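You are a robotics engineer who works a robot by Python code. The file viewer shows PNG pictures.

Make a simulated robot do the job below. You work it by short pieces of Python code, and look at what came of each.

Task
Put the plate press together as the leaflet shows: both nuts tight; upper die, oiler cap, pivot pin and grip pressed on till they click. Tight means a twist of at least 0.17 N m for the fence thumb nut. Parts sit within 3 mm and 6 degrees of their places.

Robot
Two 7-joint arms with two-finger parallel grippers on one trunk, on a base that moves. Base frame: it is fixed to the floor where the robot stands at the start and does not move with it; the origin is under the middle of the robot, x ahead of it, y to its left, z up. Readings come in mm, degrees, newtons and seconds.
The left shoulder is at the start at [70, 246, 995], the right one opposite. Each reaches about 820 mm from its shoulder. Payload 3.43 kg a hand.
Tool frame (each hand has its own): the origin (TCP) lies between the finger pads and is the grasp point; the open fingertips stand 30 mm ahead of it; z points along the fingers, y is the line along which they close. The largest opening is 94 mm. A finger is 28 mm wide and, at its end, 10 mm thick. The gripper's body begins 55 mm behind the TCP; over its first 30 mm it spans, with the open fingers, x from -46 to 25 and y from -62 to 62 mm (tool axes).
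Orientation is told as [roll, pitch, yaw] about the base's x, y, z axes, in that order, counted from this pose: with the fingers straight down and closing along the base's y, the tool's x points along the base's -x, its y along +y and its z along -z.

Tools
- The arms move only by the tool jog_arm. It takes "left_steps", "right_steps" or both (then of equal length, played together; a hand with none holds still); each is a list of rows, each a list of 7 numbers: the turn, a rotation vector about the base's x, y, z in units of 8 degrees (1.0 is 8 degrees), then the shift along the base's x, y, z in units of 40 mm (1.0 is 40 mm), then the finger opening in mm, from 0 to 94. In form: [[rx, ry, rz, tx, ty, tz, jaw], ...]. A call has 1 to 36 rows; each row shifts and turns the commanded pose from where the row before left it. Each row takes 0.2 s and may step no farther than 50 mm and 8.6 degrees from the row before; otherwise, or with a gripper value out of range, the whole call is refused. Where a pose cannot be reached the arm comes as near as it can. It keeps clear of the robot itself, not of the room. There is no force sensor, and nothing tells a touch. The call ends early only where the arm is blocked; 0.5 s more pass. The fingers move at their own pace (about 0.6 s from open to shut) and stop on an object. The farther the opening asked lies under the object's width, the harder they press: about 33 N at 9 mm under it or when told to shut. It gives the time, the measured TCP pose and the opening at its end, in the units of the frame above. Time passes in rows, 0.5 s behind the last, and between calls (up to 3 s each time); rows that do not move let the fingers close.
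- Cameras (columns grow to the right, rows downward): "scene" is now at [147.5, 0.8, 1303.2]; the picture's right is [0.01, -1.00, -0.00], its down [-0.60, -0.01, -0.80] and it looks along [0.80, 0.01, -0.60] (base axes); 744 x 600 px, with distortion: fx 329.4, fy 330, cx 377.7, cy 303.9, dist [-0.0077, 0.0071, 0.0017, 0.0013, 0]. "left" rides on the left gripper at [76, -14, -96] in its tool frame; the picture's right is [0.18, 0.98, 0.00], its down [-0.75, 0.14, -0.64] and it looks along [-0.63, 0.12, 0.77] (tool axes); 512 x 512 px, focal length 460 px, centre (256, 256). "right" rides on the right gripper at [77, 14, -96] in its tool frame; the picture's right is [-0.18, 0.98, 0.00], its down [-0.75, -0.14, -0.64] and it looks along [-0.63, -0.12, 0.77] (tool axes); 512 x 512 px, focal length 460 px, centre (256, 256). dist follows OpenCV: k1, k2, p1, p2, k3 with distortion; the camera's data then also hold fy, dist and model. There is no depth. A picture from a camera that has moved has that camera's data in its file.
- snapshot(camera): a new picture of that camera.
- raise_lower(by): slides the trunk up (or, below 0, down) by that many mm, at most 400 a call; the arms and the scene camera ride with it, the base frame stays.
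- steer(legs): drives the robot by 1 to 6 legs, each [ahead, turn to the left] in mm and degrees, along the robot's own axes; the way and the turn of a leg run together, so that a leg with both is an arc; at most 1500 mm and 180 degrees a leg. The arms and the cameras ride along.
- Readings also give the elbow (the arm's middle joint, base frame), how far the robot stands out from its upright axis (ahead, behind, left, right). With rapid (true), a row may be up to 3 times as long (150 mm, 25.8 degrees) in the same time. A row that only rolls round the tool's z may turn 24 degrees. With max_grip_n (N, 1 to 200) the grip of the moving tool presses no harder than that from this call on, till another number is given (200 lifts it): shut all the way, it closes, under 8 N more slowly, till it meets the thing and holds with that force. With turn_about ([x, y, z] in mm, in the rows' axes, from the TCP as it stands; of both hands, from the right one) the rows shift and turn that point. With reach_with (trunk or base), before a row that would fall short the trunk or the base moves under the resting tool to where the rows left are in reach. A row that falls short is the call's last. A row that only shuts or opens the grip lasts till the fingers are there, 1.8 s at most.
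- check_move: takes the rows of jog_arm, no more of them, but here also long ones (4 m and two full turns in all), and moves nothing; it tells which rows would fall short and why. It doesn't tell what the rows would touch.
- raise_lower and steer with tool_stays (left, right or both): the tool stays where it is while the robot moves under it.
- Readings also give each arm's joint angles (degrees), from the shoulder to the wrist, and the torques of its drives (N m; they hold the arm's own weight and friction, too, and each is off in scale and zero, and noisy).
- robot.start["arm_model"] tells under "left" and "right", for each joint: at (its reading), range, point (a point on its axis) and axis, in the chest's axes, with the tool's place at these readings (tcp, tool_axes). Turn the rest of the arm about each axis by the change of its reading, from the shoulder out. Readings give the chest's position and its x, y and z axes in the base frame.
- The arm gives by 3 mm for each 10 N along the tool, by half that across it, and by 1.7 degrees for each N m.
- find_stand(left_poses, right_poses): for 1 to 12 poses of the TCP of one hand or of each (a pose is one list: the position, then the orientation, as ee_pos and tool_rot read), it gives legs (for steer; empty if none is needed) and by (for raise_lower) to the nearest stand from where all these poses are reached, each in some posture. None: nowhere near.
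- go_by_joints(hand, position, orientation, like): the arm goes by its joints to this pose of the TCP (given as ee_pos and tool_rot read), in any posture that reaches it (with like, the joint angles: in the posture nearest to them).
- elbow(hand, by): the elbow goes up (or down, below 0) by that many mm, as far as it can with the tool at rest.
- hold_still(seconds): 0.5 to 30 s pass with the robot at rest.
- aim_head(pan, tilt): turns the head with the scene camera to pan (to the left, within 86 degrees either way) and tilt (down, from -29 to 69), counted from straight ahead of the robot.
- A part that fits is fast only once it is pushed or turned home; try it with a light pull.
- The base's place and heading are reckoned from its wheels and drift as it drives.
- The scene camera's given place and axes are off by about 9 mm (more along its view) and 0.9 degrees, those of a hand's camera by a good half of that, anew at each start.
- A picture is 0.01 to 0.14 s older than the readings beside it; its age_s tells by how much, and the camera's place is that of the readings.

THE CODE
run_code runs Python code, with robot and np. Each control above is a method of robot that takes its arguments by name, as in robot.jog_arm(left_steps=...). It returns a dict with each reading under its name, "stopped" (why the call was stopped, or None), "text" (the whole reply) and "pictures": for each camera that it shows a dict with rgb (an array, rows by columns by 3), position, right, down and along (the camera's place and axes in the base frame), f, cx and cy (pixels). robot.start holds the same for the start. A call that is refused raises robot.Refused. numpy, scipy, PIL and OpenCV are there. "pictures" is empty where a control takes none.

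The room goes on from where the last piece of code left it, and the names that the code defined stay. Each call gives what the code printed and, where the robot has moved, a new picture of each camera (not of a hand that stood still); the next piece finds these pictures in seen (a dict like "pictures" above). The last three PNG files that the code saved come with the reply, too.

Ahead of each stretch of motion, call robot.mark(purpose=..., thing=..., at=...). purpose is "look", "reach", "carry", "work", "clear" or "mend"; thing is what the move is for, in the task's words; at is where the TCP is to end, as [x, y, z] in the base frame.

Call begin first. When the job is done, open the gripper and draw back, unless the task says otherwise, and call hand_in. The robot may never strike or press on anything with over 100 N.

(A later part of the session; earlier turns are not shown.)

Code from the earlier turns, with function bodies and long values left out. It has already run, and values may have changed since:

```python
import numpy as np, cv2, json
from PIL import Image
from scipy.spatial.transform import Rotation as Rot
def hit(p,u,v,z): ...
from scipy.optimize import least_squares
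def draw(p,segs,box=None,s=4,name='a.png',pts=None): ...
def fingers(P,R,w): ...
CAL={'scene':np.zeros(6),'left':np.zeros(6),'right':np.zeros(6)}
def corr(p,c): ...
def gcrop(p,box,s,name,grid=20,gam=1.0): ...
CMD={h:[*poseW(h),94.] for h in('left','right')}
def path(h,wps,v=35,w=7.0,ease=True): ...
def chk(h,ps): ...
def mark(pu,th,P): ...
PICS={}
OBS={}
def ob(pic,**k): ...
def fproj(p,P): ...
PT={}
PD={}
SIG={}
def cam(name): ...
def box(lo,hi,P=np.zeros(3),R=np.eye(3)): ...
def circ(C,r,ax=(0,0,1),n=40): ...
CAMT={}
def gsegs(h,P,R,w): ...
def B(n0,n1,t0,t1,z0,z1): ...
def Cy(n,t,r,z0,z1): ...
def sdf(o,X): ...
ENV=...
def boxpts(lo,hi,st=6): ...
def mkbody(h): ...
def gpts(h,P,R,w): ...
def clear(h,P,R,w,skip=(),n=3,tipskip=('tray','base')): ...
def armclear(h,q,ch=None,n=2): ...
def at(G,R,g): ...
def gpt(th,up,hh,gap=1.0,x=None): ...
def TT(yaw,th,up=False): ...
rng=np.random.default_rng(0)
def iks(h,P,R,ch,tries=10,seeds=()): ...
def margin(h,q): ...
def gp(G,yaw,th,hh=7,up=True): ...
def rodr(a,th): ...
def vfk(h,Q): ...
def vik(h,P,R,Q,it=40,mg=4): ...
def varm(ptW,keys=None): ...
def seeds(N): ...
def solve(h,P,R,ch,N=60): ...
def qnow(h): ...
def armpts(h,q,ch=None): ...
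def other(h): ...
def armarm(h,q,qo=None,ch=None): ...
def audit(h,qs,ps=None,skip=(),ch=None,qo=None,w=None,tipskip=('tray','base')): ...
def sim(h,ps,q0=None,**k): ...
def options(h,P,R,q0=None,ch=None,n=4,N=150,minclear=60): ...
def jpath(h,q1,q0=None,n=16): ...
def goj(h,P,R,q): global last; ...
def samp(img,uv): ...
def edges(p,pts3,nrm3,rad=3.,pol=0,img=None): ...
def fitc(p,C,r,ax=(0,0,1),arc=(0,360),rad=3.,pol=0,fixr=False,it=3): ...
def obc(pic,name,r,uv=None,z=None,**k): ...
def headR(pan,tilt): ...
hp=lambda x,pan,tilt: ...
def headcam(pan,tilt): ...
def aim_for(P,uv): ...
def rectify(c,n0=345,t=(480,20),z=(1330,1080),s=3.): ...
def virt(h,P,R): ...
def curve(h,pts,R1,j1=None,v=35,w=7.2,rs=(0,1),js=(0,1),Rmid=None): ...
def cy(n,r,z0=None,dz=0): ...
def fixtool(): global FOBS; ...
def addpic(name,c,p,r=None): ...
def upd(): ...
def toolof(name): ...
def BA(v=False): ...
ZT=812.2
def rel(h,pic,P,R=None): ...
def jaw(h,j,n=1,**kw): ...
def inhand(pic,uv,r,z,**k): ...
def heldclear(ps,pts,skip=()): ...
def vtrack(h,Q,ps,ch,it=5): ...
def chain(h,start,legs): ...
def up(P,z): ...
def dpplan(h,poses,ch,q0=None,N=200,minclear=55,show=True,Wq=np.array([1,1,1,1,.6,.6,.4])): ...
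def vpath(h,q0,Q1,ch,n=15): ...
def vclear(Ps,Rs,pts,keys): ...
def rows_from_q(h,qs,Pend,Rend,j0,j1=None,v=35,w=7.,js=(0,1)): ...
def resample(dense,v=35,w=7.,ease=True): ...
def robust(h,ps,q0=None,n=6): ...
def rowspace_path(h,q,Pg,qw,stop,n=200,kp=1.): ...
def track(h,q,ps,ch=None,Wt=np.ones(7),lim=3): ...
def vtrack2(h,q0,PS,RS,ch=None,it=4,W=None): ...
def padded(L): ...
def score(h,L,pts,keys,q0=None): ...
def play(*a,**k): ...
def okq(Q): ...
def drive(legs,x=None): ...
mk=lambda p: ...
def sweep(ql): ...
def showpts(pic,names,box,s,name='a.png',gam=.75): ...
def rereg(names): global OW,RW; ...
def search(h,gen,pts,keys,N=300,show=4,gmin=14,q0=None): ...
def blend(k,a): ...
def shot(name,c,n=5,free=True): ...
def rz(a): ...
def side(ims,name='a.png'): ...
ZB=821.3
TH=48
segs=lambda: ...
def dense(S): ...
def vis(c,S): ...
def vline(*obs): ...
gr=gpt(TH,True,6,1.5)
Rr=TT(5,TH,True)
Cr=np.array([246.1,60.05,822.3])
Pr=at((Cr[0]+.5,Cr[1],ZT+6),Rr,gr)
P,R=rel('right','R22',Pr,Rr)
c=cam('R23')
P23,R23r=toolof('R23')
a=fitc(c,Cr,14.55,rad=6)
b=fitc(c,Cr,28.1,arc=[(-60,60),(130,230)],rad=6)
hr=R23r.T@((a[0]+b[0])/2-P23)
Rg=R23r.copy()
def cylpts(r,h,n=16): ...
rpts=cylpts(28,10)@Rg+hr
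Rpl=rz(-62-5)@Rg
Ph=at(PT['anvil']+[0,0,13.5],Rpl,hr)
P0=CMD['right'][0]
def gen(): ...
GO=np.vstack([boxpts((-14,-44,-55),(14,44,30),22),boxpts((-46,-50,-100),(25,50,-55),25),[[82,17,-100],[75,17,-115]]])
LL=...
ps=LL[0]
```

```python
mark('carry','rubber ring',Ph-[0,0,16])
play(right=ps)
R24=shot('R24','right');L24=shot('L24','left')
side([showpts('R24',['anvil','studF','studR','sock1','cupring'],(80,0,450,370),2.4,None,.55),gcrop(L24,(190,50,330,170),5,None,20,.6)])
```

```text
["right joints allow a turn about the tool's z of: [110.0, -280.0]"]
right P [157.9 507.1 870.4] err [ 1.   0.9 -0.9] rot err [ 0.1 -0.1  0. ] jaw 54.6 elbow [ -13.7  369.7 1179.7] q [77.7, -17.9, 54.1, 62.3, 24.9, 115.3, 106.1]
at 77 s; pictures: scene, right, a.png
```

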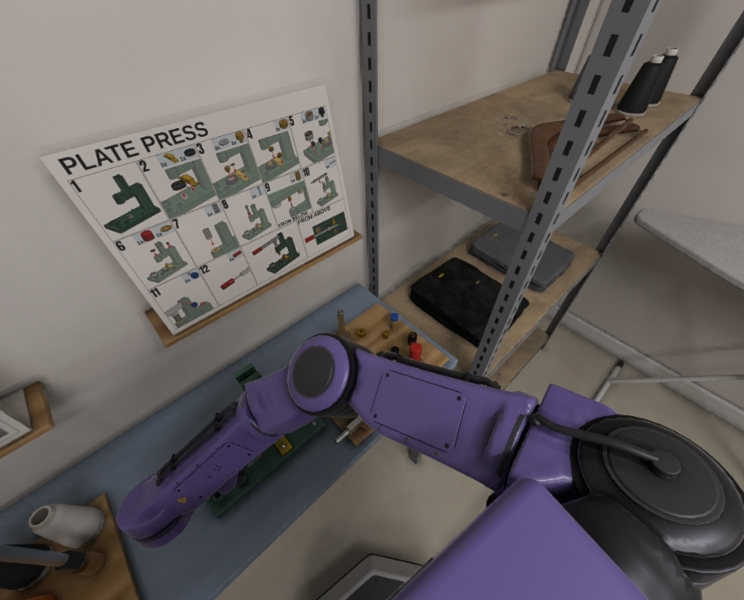

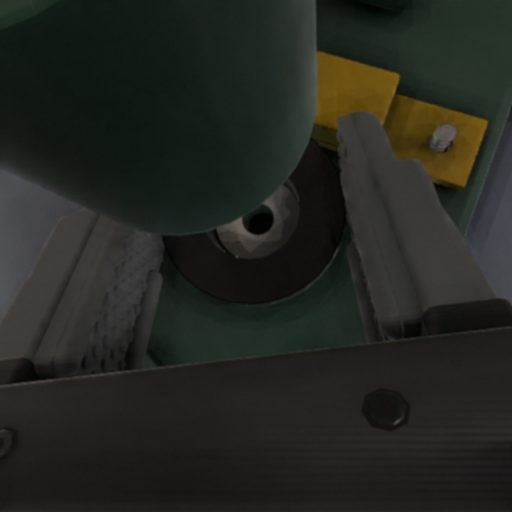

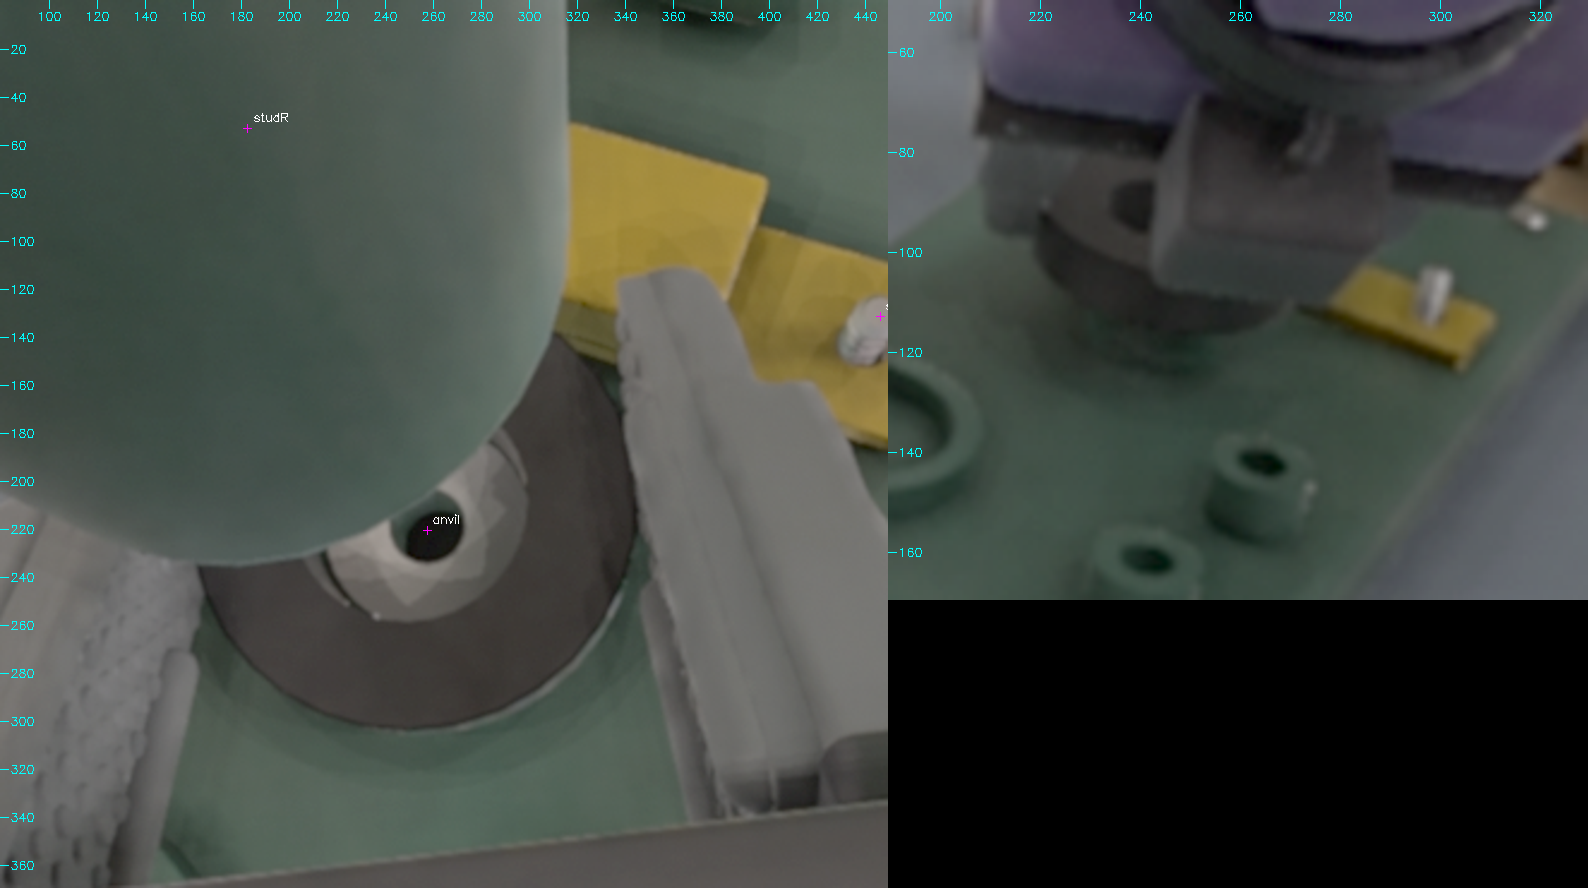

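```python
obc('L24','sock1',5);obc('L24','sock2',5);obc('R24','anvil',5.15,(257,218),arc=(60,250),fixr=True);ob('R24',studF=(446,131))
c=cam('R24');print(fitc(c,PT['studF'],1.8,rad=3));del OBS['studF']['R24']
def loc(k,sp=(.06,.55)):
    "refine one picture's pose against the known points"
    c,p=PICS[k];N=[n for n in OBS if k in OBS[n] and n in PT];X=np.array([PT[n] for n in N]);U=np.array([OBS[n][k] for n in N])
    s=least_squares(lambda x:np.r_[((fproj(corr(p,CAL[c]+x),X)-U)/.5).ravel(),x/([sp[0]]*3+[sp[1]]*3)],np.zeros(6),loss='soft_l1');PD[k]=s.x;print(k,'shift',s.x[3:],'res',s.fun[:-6]*.5)
loc('R24');loc('L24')
P,R=toolof('R24');c=cam('R24');Cq=P+R@hr;b=fitc(c,Cq,28.2,arc=(40,200),rad=3,fixr=True);print('ring',Cq,b,'off',np.round(b[0]-PT['anvil'],2).tolist(),CMD['right'][0],P)
Image.fromarray(draw(cam('L24'),box((-46,-50,-100),(25,50,-55),P,R)+[circ(P+R@[0,0,z],37,R[:,2]) for z in(-105,-135)]+fingers(P,R,56)+[circ(Cq,28),circ(Cq-[0,0,10],28)],(170,0,370,150),6.5,None)).point(lambda v:255*(v/255)**.6).save('a.png')
```

```text
L24 sock1 [264.4 142.1] [119.1 545.9 833.7] r 4.67 res 0.02
L24 sock2 [241.4 161.5] [123.2 590.7 833.7] r 4.74 res 0.01
R24 anvil [257.5 218.6] [163.1 495.1 835.8] r 5.15 res 0.01
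(array([116.8, 449.1, 837.4]), np.float64(1.961413081097348), 0.01309816899201482)
R24 shift [0.  0.5 0. ] res [0.  0.1]
L24 shift [-0.  0. -0.] res [ 0.2 -0.  -0.2  0. ]
ring [163.4 496.  848.8] (array([163.5, 495.7, 848.8]), 28.2, 0.12522416326595667) off [0.65, 0.09, 13.08] [157.  506.3 871.3] [157.4 506.5 870.9]
at 77 s; pictures: a.png
```

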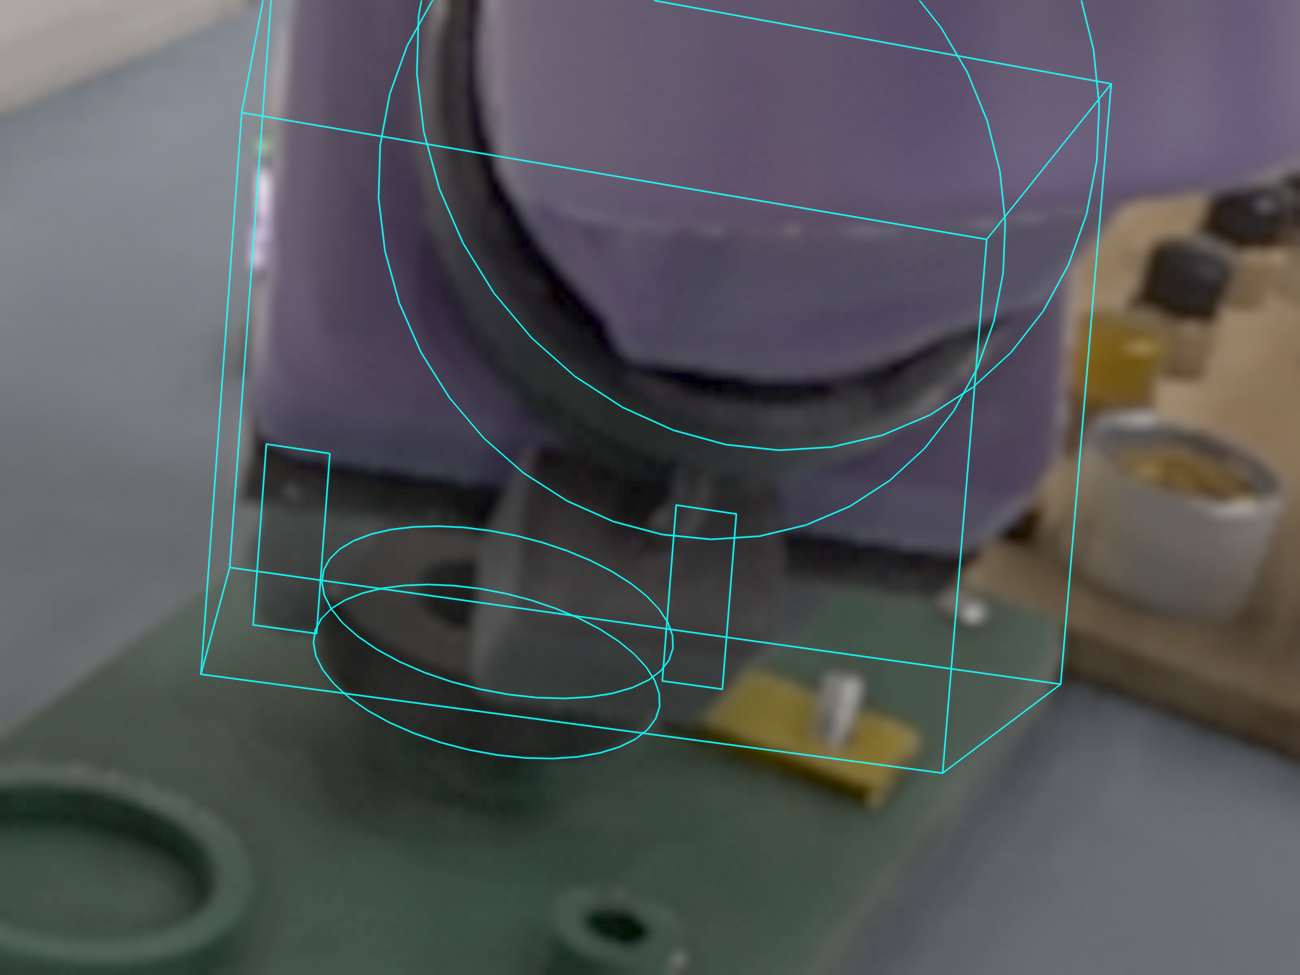

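```python
def mkbody(h):
    cp,cR=CAMT[h];L=[boxpts((-27,-49,-100),(25,49,-55)),boxpts((-47,-18,-100),(-25,18,-55))]
    L+=[circ((0,0,z),37,n=24) for z in(-105,-115,-125,-135)]+[circ((0,0,z),42,n=24) for z in(-150,-170,-190)]
    L.append(boxpts((-14,-14,-24),(14,14,2))@cR.T+cp)
    a=np.array([34,0,-122.]);b=cp-cR[:,2]*12
    L+=[circ(a+(b-a)*s,10,b-a,8) for s in np.linspace(0,.8,6)]
    return np.vstack(L)
BODY={h:mkbody(h) for h in CAMT}
def moves(h,ds,j=None,R=None):
    Pc,Rc,jc=CMD[h];return [(Pc+np.array(d,float),Rc if R is None else R,jc if j is None else j) for d in ds]
play(right=moves('right',[(-.65,-.1,-.5),(-.65,-.1,-2),(-.65,-.1,-4.5),(-.65,-.1,-8)]))
R25=shot('R25','right');L25=shot('L25','left')
side([gcrop(R25,(140,100,370,330),3.5,None,20,.55),gcrop(L25,(190,50,330,170),5,None,20,.6)])
```

```text
["right joints allow a turn about the tool's z of: [110.0, -280.0]"]
right P [156.8 506.5 862. ] err [ 0.4  0.4 -1.3] rot err [-0.  -0.1  0.1] jaw 54.6 elbow [ -16.8  372.2 1173.4] q [76.4, -18.4, 53.6, 60.9, 24.6, 114.7, 106.4]
at 79 s; pictures: scene, right, a.png
```

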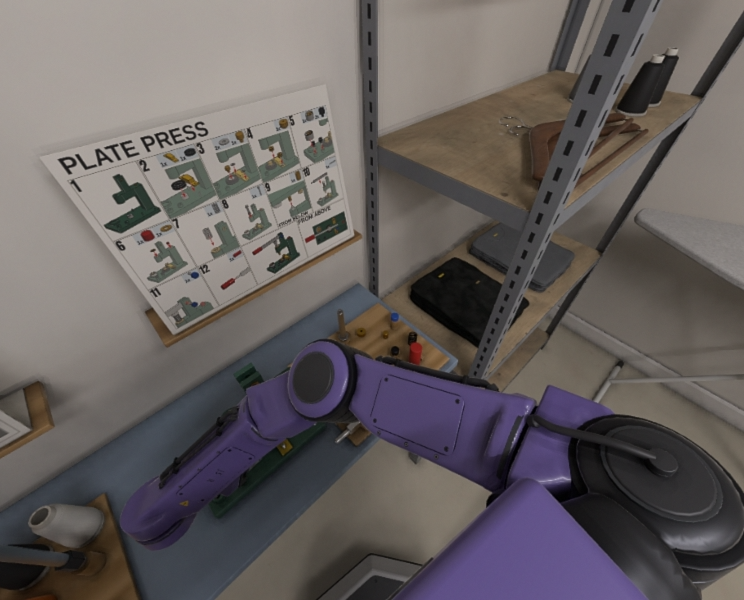

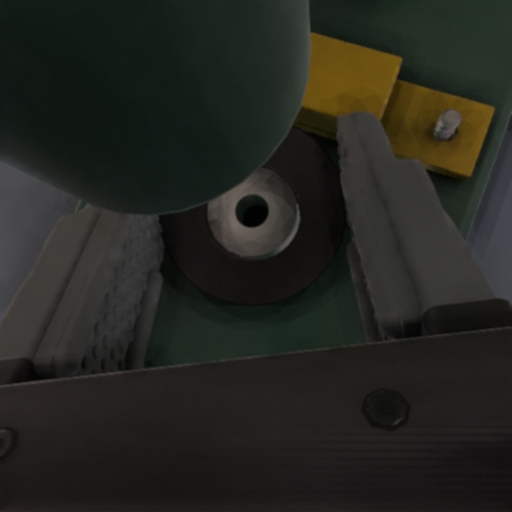

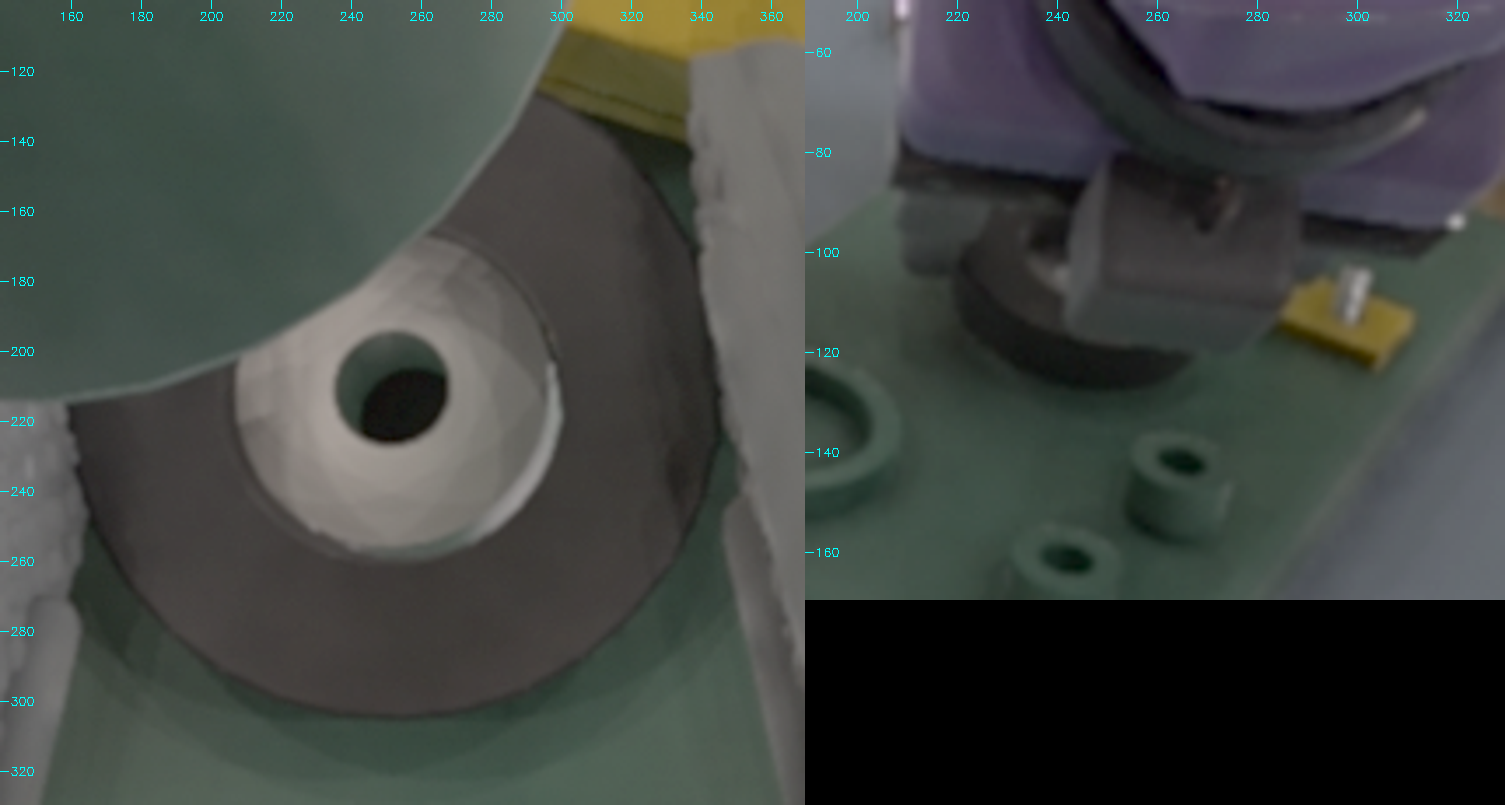

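```python
play(right=moves('right',[(0,0,-4.5),(0,0,-8.6),(0,0,-8.6)])+moves('right',[(0,0,-8.6)],61))
R26=shot('R26','right');L26=shot('L26','left')
side([gcrop(R26,(140,100,370,330),3.5,None,20,.55),gcrop(L26,(190,50,330,170),5,None,20,.6)])
ENV['ringP']=Cy(*PT['anvil'][:2],28.2,ZB,ZB+10.2)
c=cam('R7');print('ldie',PT['ldie'],fitc(c,PT['ldie']-[0,0,2],10.7,arc=(0,250)))
Image.fromarray(np.hstack([draw(cam(k),[circ([*PT['ldie'][:2],z],r) for z,r in((812.2,11),(822,11),(834,10.7))],b,s,None) for k,b,s in(('R10',(45,0,160,90),7),('L24',(325,40,365,70),21))])).point(lambda v:255*(v/255)**.6).save('b.png')
```

```text
["right joints allow a turn about the tool's z of: [100.0, -60.0]"]
right P [156.1 506.4 855.1] err [-0.2  0.2  0.4] rot err [ 0.1 -0.1 -0.1] jaw 60.5 elbow [ -18.6  372.6 1173.2] q [75.0, -18.7, 53.3, 59.3, 24.2, 113.7, 106.6]
ldie [122.8 240.8 835.3] (array([122.2, 242.1, 833.3]), np.float64(10.728622969488221), 0.03447548236165099)
at 80 s; pictures: scene, right, a.png, b.png
```

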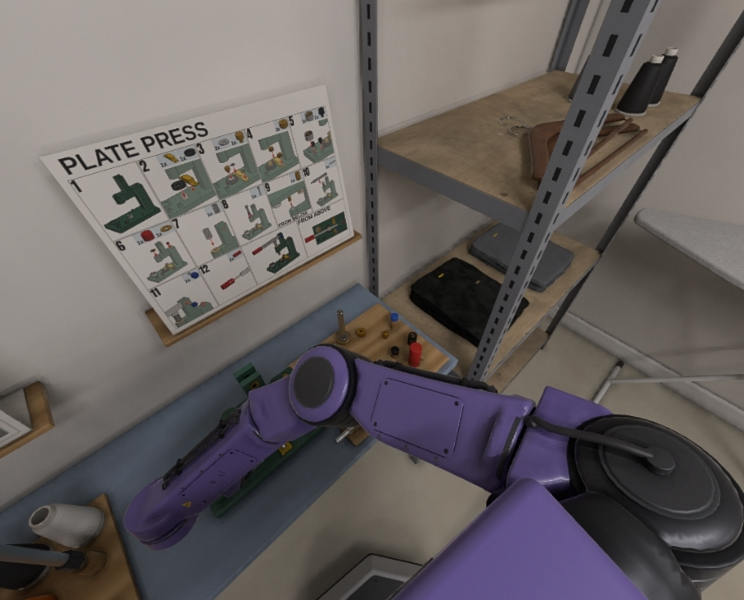

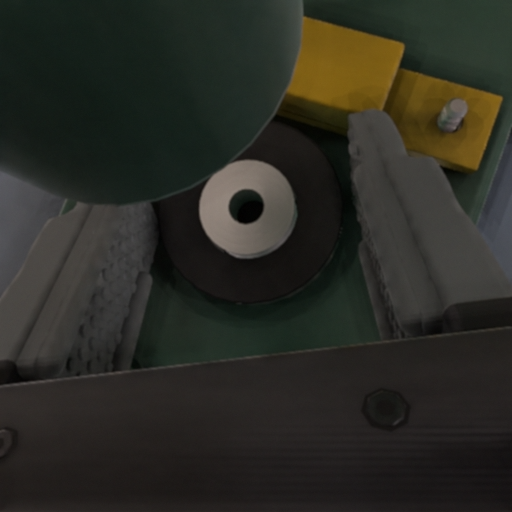

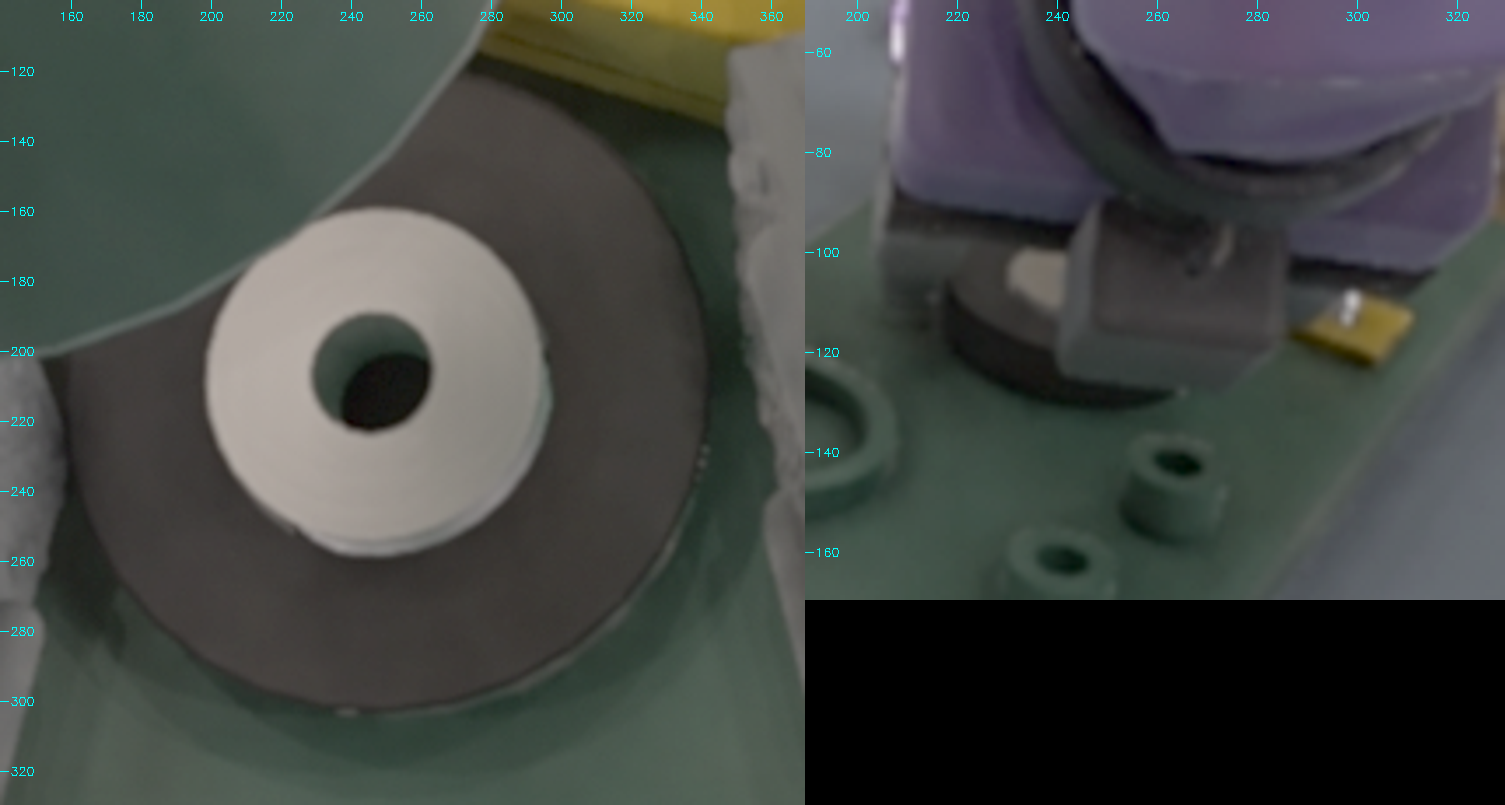

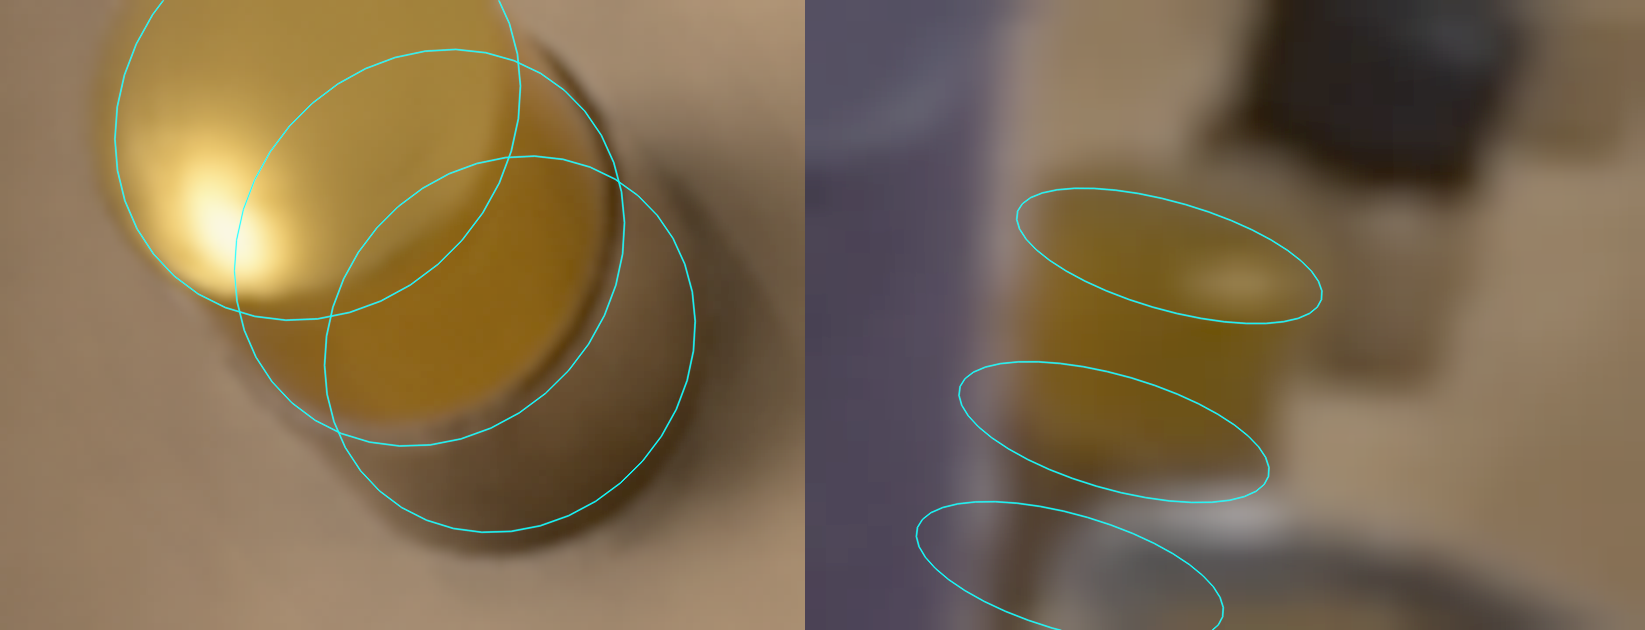

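```python
A=PT['anvil']
obc('L26','sock1',5);obc('L26','sock2',5);loc('L26')
Image.fromarray(np.hstack([draw(cam(k),[circ([*A[:2],z],r) for z,r in((ZB,28.2),(ZB+10.2,28.2),(A[2],14.3))],b,s,None) for k,b,s in(('L26',(210,90,280,140),14),)])).point(lambda v:255*(v/255)**.5).save('a.png')
obc('R26','anvil',5.15,(246,206));loc('R26');c=cam('R26');print(fitc(c,[*A[:2],831.5],28.2,arc=(60,280),rad=4),fitc(c,A,14.3,rad=3))
```

```text
L26 sock1 [264.1 142.1] [119.5 545.  833.7] r 4.78 res 0.02
L26 sock2 [241.  161.6] [123.7 590.1 833.7] r 4.77 res 0.01
L26 shift [0.  0.3 0. ] res [ 0.1  0.1 -0.   0.1]
R26 anvil [245.7 205.9] [162.9 495.4 835.8] r 5.15 res 0.01
R26 shift [-0.1  0.2  0. ] res [-0.   0.1]
(array([162.6, 495.3, 831.5]), np.float64(27.99307261863069), 0.14770250489420073) (array([162.9, 495.7, 835.8]), np.float64(14.068625026439896), 0.058978325343293884)
at 80 s; pictures: a.png
```

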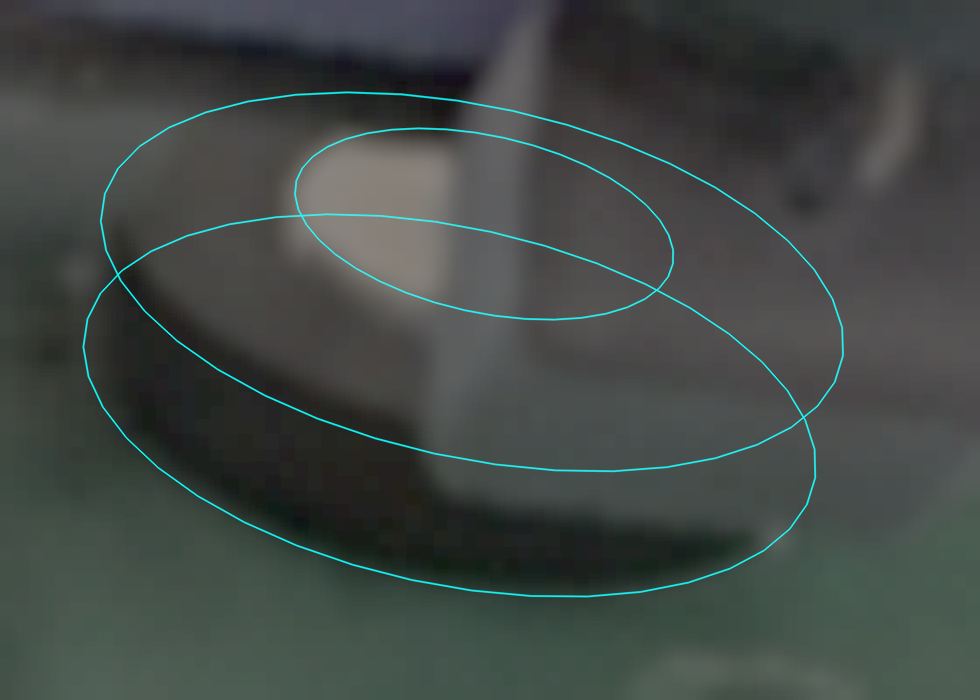

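```python
ENV['ringP']=Cy(*A[:2],28.2,ZB,ZB+11.3)
def GOpts(w): return np.vstack([boxpts((-14,-w/2-16,-55),(14,w/2+16,30),20),boxpts((-27,-49,-100),(25,49,-55),25),boxpts((-47,-18,-100),(-25,18,-55),25),[[82,17,-100],[75,17,-115]]])
U=rng.uniform
gd=gpt(TH,True,6,1.);Rd=TT(8,TH,True);Pd=at((122.4,241.5,830.5),Rd,gd);print(clear('right',Pd,Rd,34,('ldie',),4))
P0=CMD['right'][0]
def gen(): return curve('right',[P0+[-4,6,17],(U(70,100),U(500,540),U(885,905)),(U(50,85),U(340,400),U(890,915)),Pd+[-12,15,48],Pd+[0,0,24]],Rd,34,rs=(U(.08,.2),U(.6,.9)),js=(.3,.8))
LL=search('right',gen,GOpts(55),['lever','cup','tang','col','clevis','arm','studF'],N=80,gmin=15,show=2)
ps=LL[0];sim('right',ps,skip=('ringP',));chk('right',ps)
mark('reach','lower die',Pd)
play(right=ps)
R27=shot('R27','right');showpts('R27',['ldie','peg1','cap','wpeg','seat'],(0,0,512,370),2.4)
```

```text
[(7.3, 'cup*'), (14.9, 'lever'), (18.4, 'peg1*'), (26.4, 'wpeg2*')]
20 33 {'err': 0, 'mg': 5, 'step': 11, 'arm': 67, 'grip': 14, 'n': 14, 'q': [110, 42, 14, 120, -33, 50, 125]} min|q6| 49
12 33 {'err': 0, 'mg': 5, 'step': 13, 'arm': 70, 'grip': 14, 'n': 14, 'q': [111, 40, 12, 120, -34, 51, 128]} min|q6| 50
 arm [(67, 'post', 13), (68, 'clevis', 0), (70, 'topshelf', 13)] grip [(14.8, 'ldie*', 13), (15.0, 'boss*', 1), (17.0, 'anvil*', 0), (19.4, 'col*', 7)] arms 113 jmargin 5 end q [110, 42, 14, 120, -33, 50, 125]
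every row is in reach
["right joints allow a turn about the tool's z of: [100.0, -150.0]"]
right P [109.1 236.9 879.2] err [-0.5 -2.8 -0.8] rot err [ 0.1 -0.1 -0.1] jaw 34.6 elbow [ -96.2   80.8 1308.6] q [110.6, 40.9, 12.9, 120.1, -33.6, 50.1, 127.1]
at 83 s; pictures: scene, right, a.png
```

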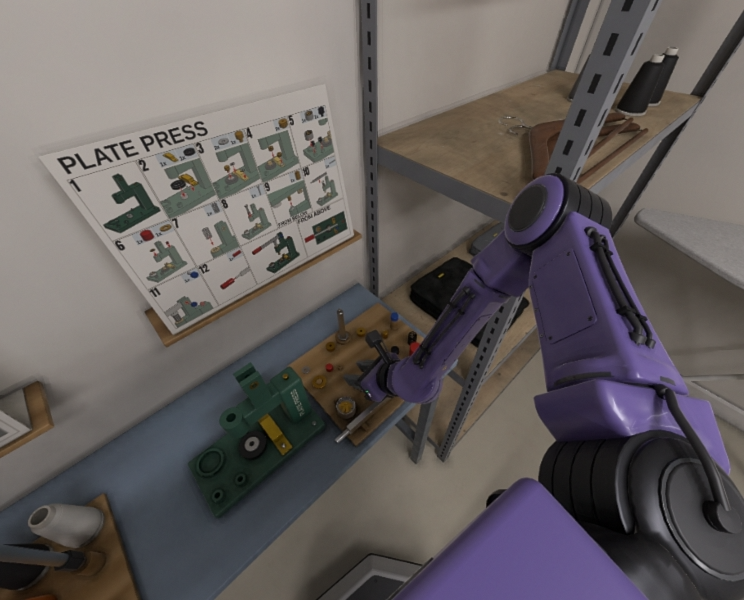

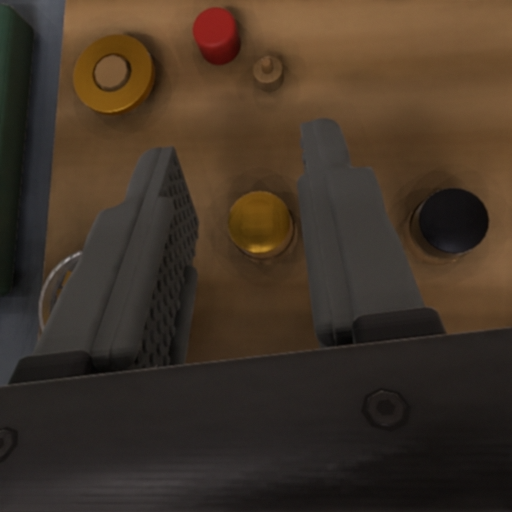

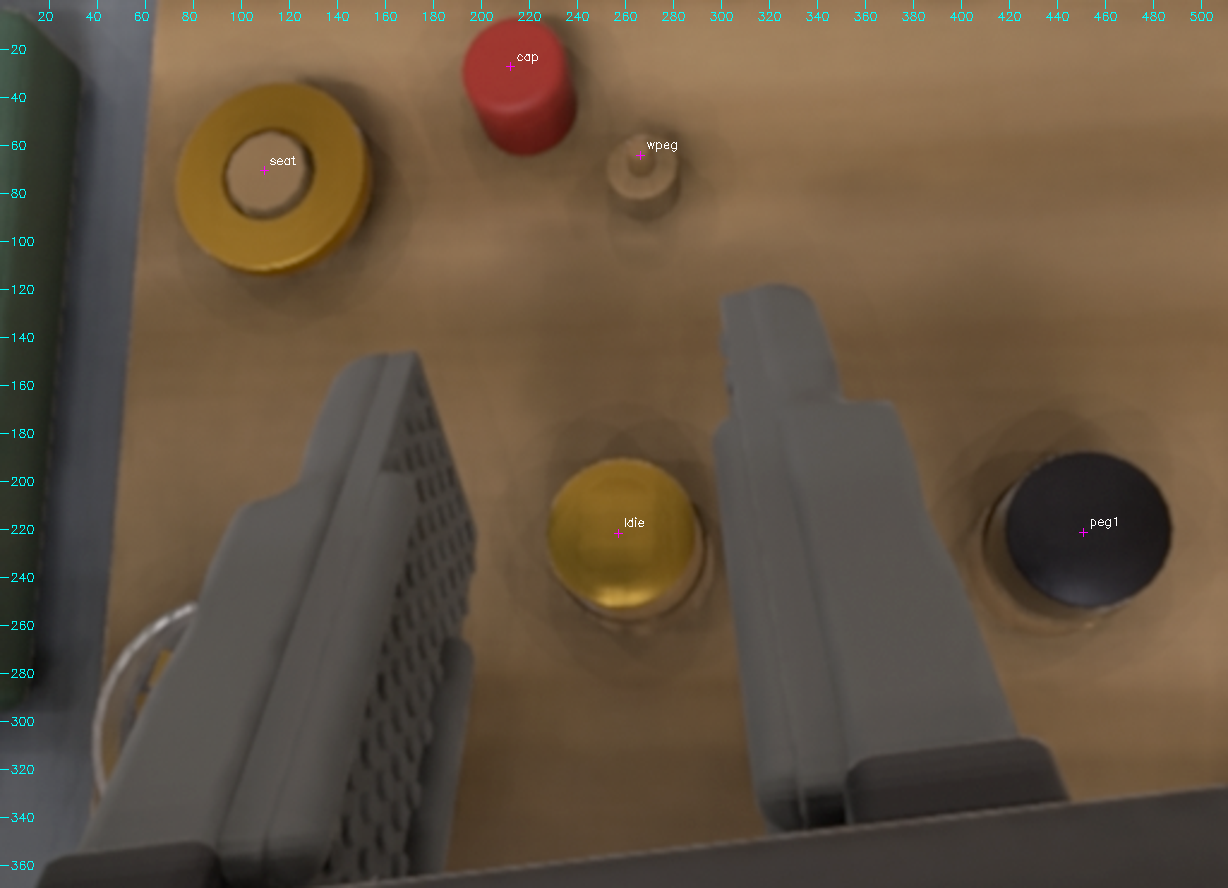

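```python
obc('R27','ldie',10.7,(258.5,221.5));obc('R27','peg1',10.7,(453,220),arc=(-150,40));obc('R27','seat',6.3,(110.5,71),pol=-1);obc('R27','cap',8.6,(214,26),arc=(-60,110));ob('R27',wpeg=(267,63))
SIG.update(ldie=1.5,peg1=1.5);BA()
c=cam('R27');print(fitc(c,PT['seat'],15.5,arc=(-60,120),rad=5))
for n in('ldie','peg1','peg2','seat','cap','washerA','nutA','nutB'):print(n,PT[n])
Pd=at((*PT['ldie'][:2],830.5),Rd,gd);P,R=rel('right','R27',Pd,Rd);print(toolof('R27')[0],CMD['right'][0],Pd,P)
```

```text
R27 ldie [258.1 221. ] [123.  240.4 835.3] r 10.88 res 0.15
R27 peg1 [453.4 219.8] [122.6 175.9 834.6] r 10.77 res 0.06
R27 seat [110.4  71.1] [188.4 303.8 824.9] r 6.89 res 0.15
R27 cap [213.2  26.7] [204.5 261.4 824.9] r 8.55 res 0.03
scene [1.17, 0.05, 0.3, 3.82, -6.2, 14.39] [0.11, 0.11, 0.08, 1.37, 1.19, 0.95]
left [-0.13, 0.05, -0.21, 1.21, 1.51, 0.33] [0.11, 0.11, 0.12, 0.36, 0.5, 0.71]
right [0.1, -0.4, -0.12, 4.58, 3.26, 10.12] [0.09, 0.08, 0.07, 0.24, 0.44, 0.59]
finger [-0.2  0.7 -1.1] cost 47.7
outliers [('R5', 'peg1', array([-0.5,  1.7])), ('fR6', 'finger', array([ 0.1, -2.2]))]
(array([187.5, 303.4, 824.6]), np.float64(17.006730607945194), 0.15496246678073733)
ldie [122.6 240.7 835.5]
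peg1 [122.1 176.5 834.9]
peg2 [122.  112.4 834.9]
seat [188.5 304.1 824.6]
cap [204.1 261.5 824.9]
washerA [243.5 306.6 813.6]
nutA [250.8 221.  827.2]
nutB [231.4 131.3 827.2]
[109.2 238.  879.6] [109.6 239.7 880. ] [109.8 238.9 856. ] [110.2 240.6 856.4]
at 83 s; pictures: none, as the robot has not moved
```

```python
BIAS=np.array([.6,-.3,-.4])
play(right=path('right',[(Pd-BIAS,Rd,32)],v=12)+[(Pd-BIAS,Rd,0)])
R28=shot('R28','right',free=False);obc('R28','seat',6.6,pol=-1);obc('R28','peg1',10.7,arc=(-150,40));loc('R28')
c=cam('R28');P28,R28r=toolof('R28');a=fitc(c,PT['ldie'],10.8,rad=4);hd=R28r.T@(a[0]-P28);print(a,P28,hd)
```

```text
["right joints allow a turn about the tool's z of: [140.0, -160.0]"]
right P [110.8 237.3 855.2] err [ 1.5 -1.9 -1.2] rot err [ 0.1 -0.1 -0.1] jaw 20.4 elbow [ -91.1   84.3 1284. ] q [104.8, 40.2, 15.3, 116.2, -35.8, 51.3, 127.9]
R28 seat [81.2 37.6] [188.5 302.9 824.6] r 6.89 res 0.16
R28 peg1 [479.5 203.5] [122.5 175.  834.9] r 10.74 res 0.0
R28 shift [-1.3  0.3  0.2] res [ 0.1 -0.4 -0.2  0.4]
(array([122.6, 240.6, 835.5]), np.float64(11.031476861436369), 0.05709404426267227) [109.9 238.6 855.6] [-6.5 -0.2 23. ]
at 85 s; pictures: scene, right
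```

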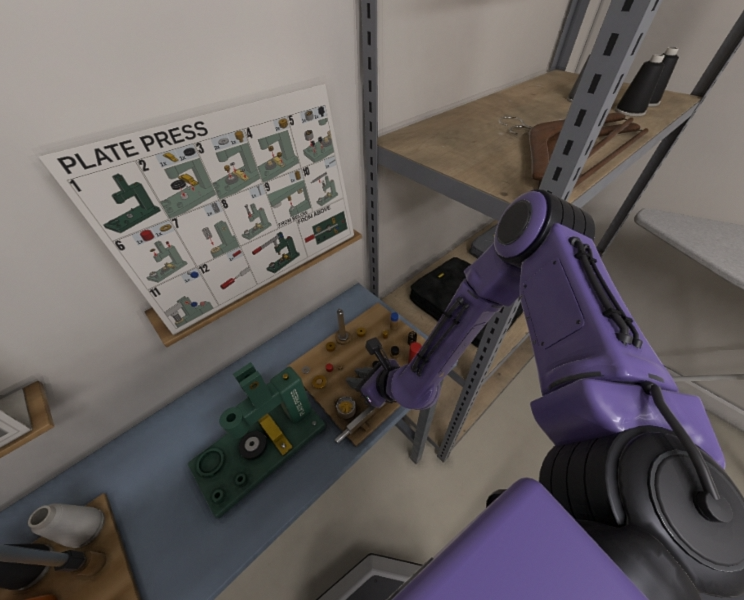

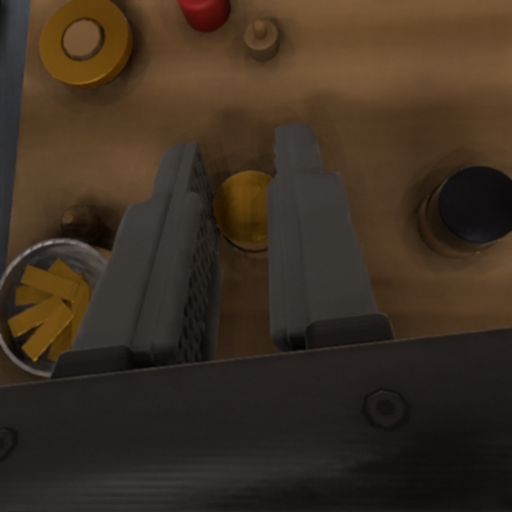

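```python
ENV['ldie']=Cy(122.6,240.7,12,ZT,823.5);Rg=R28r.copy();dpts=np.vstack([cylpts(11,12),cylpts(5,23)])@Rg+hd
Rpl=rz(-8)@Rg;Ph=at(PT['anvil']+[0,0,26.5],Rpl,hd)-BIAS;print(Ph,clear('right',Ph,Rpl,21),clear('right',Ph-[0,0,15],Rpl,27))
P0=CMD['right'][0]
pre=path('right',[(P0+[0,0,16],None,None)],v=9,ease=False);sv=CMD['right'];CMD['right']=list(pre[-1])
def gen(): return pre+curve('right',[P0+[-5,8,40],(U(65,90),U(330,390),U(895,910)),(U(80,105),U(460,490),U(890,900)),Ph+[-14,0,3],Ph],Rpl,rs=(.1,.8))
LL=[gen() for i in range(40)];CMD['right']=sv;it_=iter(LL)
LL=search('right',lambda:next(it_),np.vstack([GOpts(21),dpts]),['lever','cup','tang','col','clevis','arm','studF','fenceB'],N=40,gmin=15,show=2)
ps=LL[0];ps.insert(-1,ps[-2]);sim('right',ps,w=21,skip=('ldie',));heldclear(ps,dpts,('ldie','tray'));chk('right',ps)
mark('carry','lower die',Ph-[0,0,14])
play(right=ps)
R29=shot('R29','right');L29=shot('L29','left')
side([showpts('R29',['anvil','studF','sock1','sock2'],(0,0,512,370),1.8,None,.55),gcrop(L29,(200,50,300,150),6.5,None,20,.6)])
```

```text
[149.5 495.6 882.9] [(9.0, 'clevis'), (9.1, 'boss*'), (13.6, 'arm*')] [(1.7, 'anvil*'), (4.8, 'ringP*'), (8.6, 'fenceB*')]
0 13 {'err': 0, 'mg': 14, 'step': 7, 'arm': 70, 'grip': 15, 'n': 13, 'q': [93, 3, 44, 104, 4, 77, 107]} min|q6| 50
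1 13 {'err': 0, 'mg': 13, 'step': 8, 'arm': 70, 'grip': 15, 'n': 13, 'q': [92, 4, 45, 104, 2, 78, 106]} min|q6| 50
 arm [(69, 'post', 1), (72, 'topshelf', 0), (80, 'clevis', 13)] grip [(9.0, 'clevis', 13), (9.1, 'boss*', 13), (13.6, 'arm*', 13), (16.1, 'cup*', 0)] arms 230 jmargin 14 end q [93, 3, 44, 104, 4, 77, 108]
 held [(3.9, 'anvil', 13), (7.1, 'ringP', 13), (18.6, 'base', 13), (21.1, 'studF', 9)]
every row is in reach
["right joints allow a turn about the tool's z of: [160.0, -80.0]"]
right P [150.1 495.  881.4] err [ 0.6 -0.6 -1.5] rot err [ 0.  -0.3  0. ] jaw 20.4 elbow [   5.   260.2 1250.9] q [92.8, 2.8, 44.0, 104.2, 2.8, 77.2, 107.7]
at 88 s; pictures: scene, right, a.png
```

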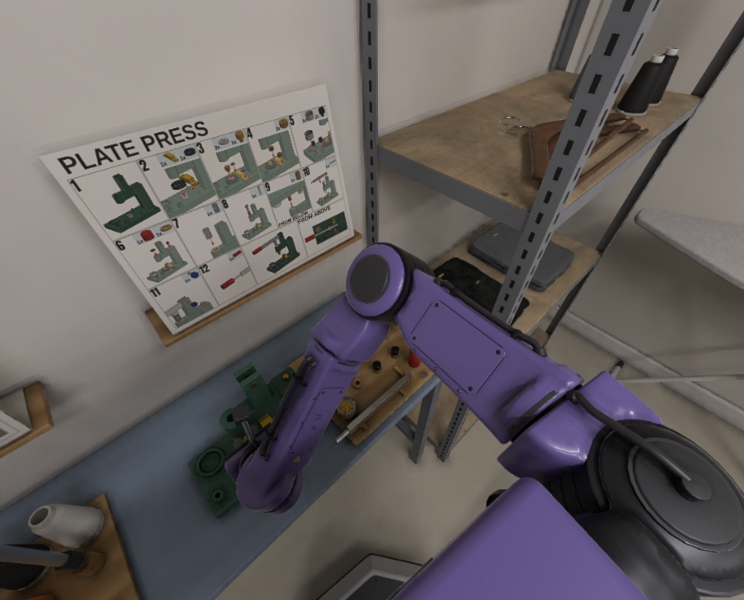

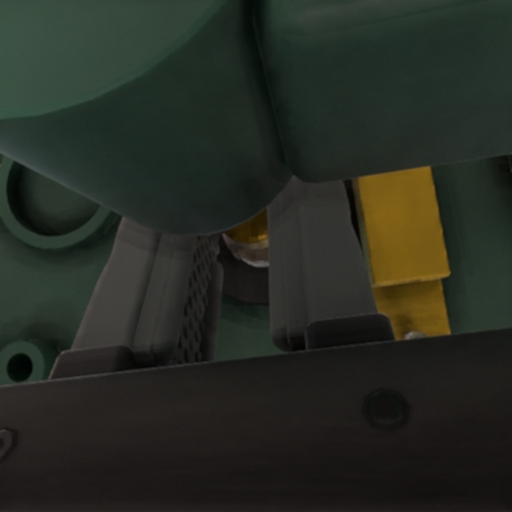

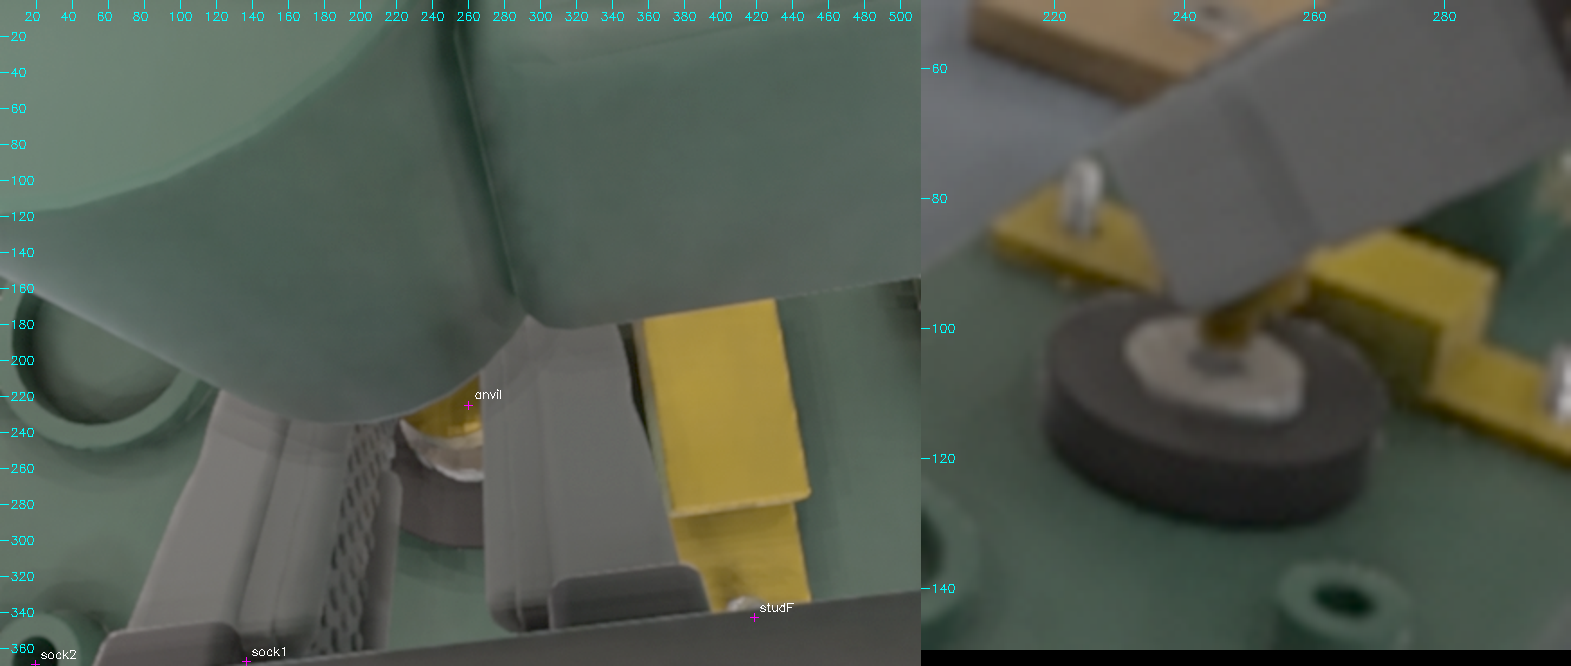

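```python
obc('R29','sock2',5.05,rad=4);obc('R29','cupring',21.7,arc=(100,230),fixr=True,rad=4);obc('R29','anvil',14.3,arc=(160,220),fixr=True,rad=3);loc('R29')
obc('L29','sock1',4.8);obc('L29','sock2',4.8);loc('L29')
P,R=toolof('R29');Cd=P+R@hd;print('die top',Cd,'off',np.round(Cd-PT['anvil'],2).tolist(),np.degrees(Rot.from_matrix(R@Rpl.T).as_rotvec()).round(2).tolist())
c=cam('R29');print(fitc(c,Cd,11,arc=(150,240),fixr=True)[0]-Cd)
side([draw(cam('L29'),[circ(Cd-[0,0,23],4.8),circ(Cd-[0,0,12],10.8),circ(PT['anvil'],5.15),circ(PT['anvil'],14.3)],(222,80,272,120),18,None),draw(c,[circ(Cd,11),circ(PT['anvil'],14.3)],(215,200,285,280),9,None)])
Image.open('a.png').point(lambda v:255*(v/255)**.55).save('a.png')
```

```text
R29 sock2 [ 19.2 367.3] [123.8 590.8 833.7] r 5.17 res 0.01
R29 cupring [ 55.8 182.2] [194.2 575.4 828.6] r 21.7 res 0.01
R29 anvil [262.6 226. ] [162.3 494.6 835.8] r 14.3 res 0.03
R29 shift [-0.4  0.4  0.5] res [-1.5 -2.7  0.3  0.5  0.2  0.3]
L29 sock1 [264.6 141.9] [119.3 545.6 833.7] r 4.59 res 0.0
L29 sock2 [241.6 161.4] [123.5 590.6 833.7] r 4.73 res 0.01
L29 shift [0.  0.1 0. ] res [ 0.1  0.  -0.   0. ]
die top [162.5 495.6 861.5] off [-0.37, 0.12, 25.77] [0.01, -0.25, 0.17]
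[0.2 0.4 0. ]
at 88 s; pictures: a.png
```

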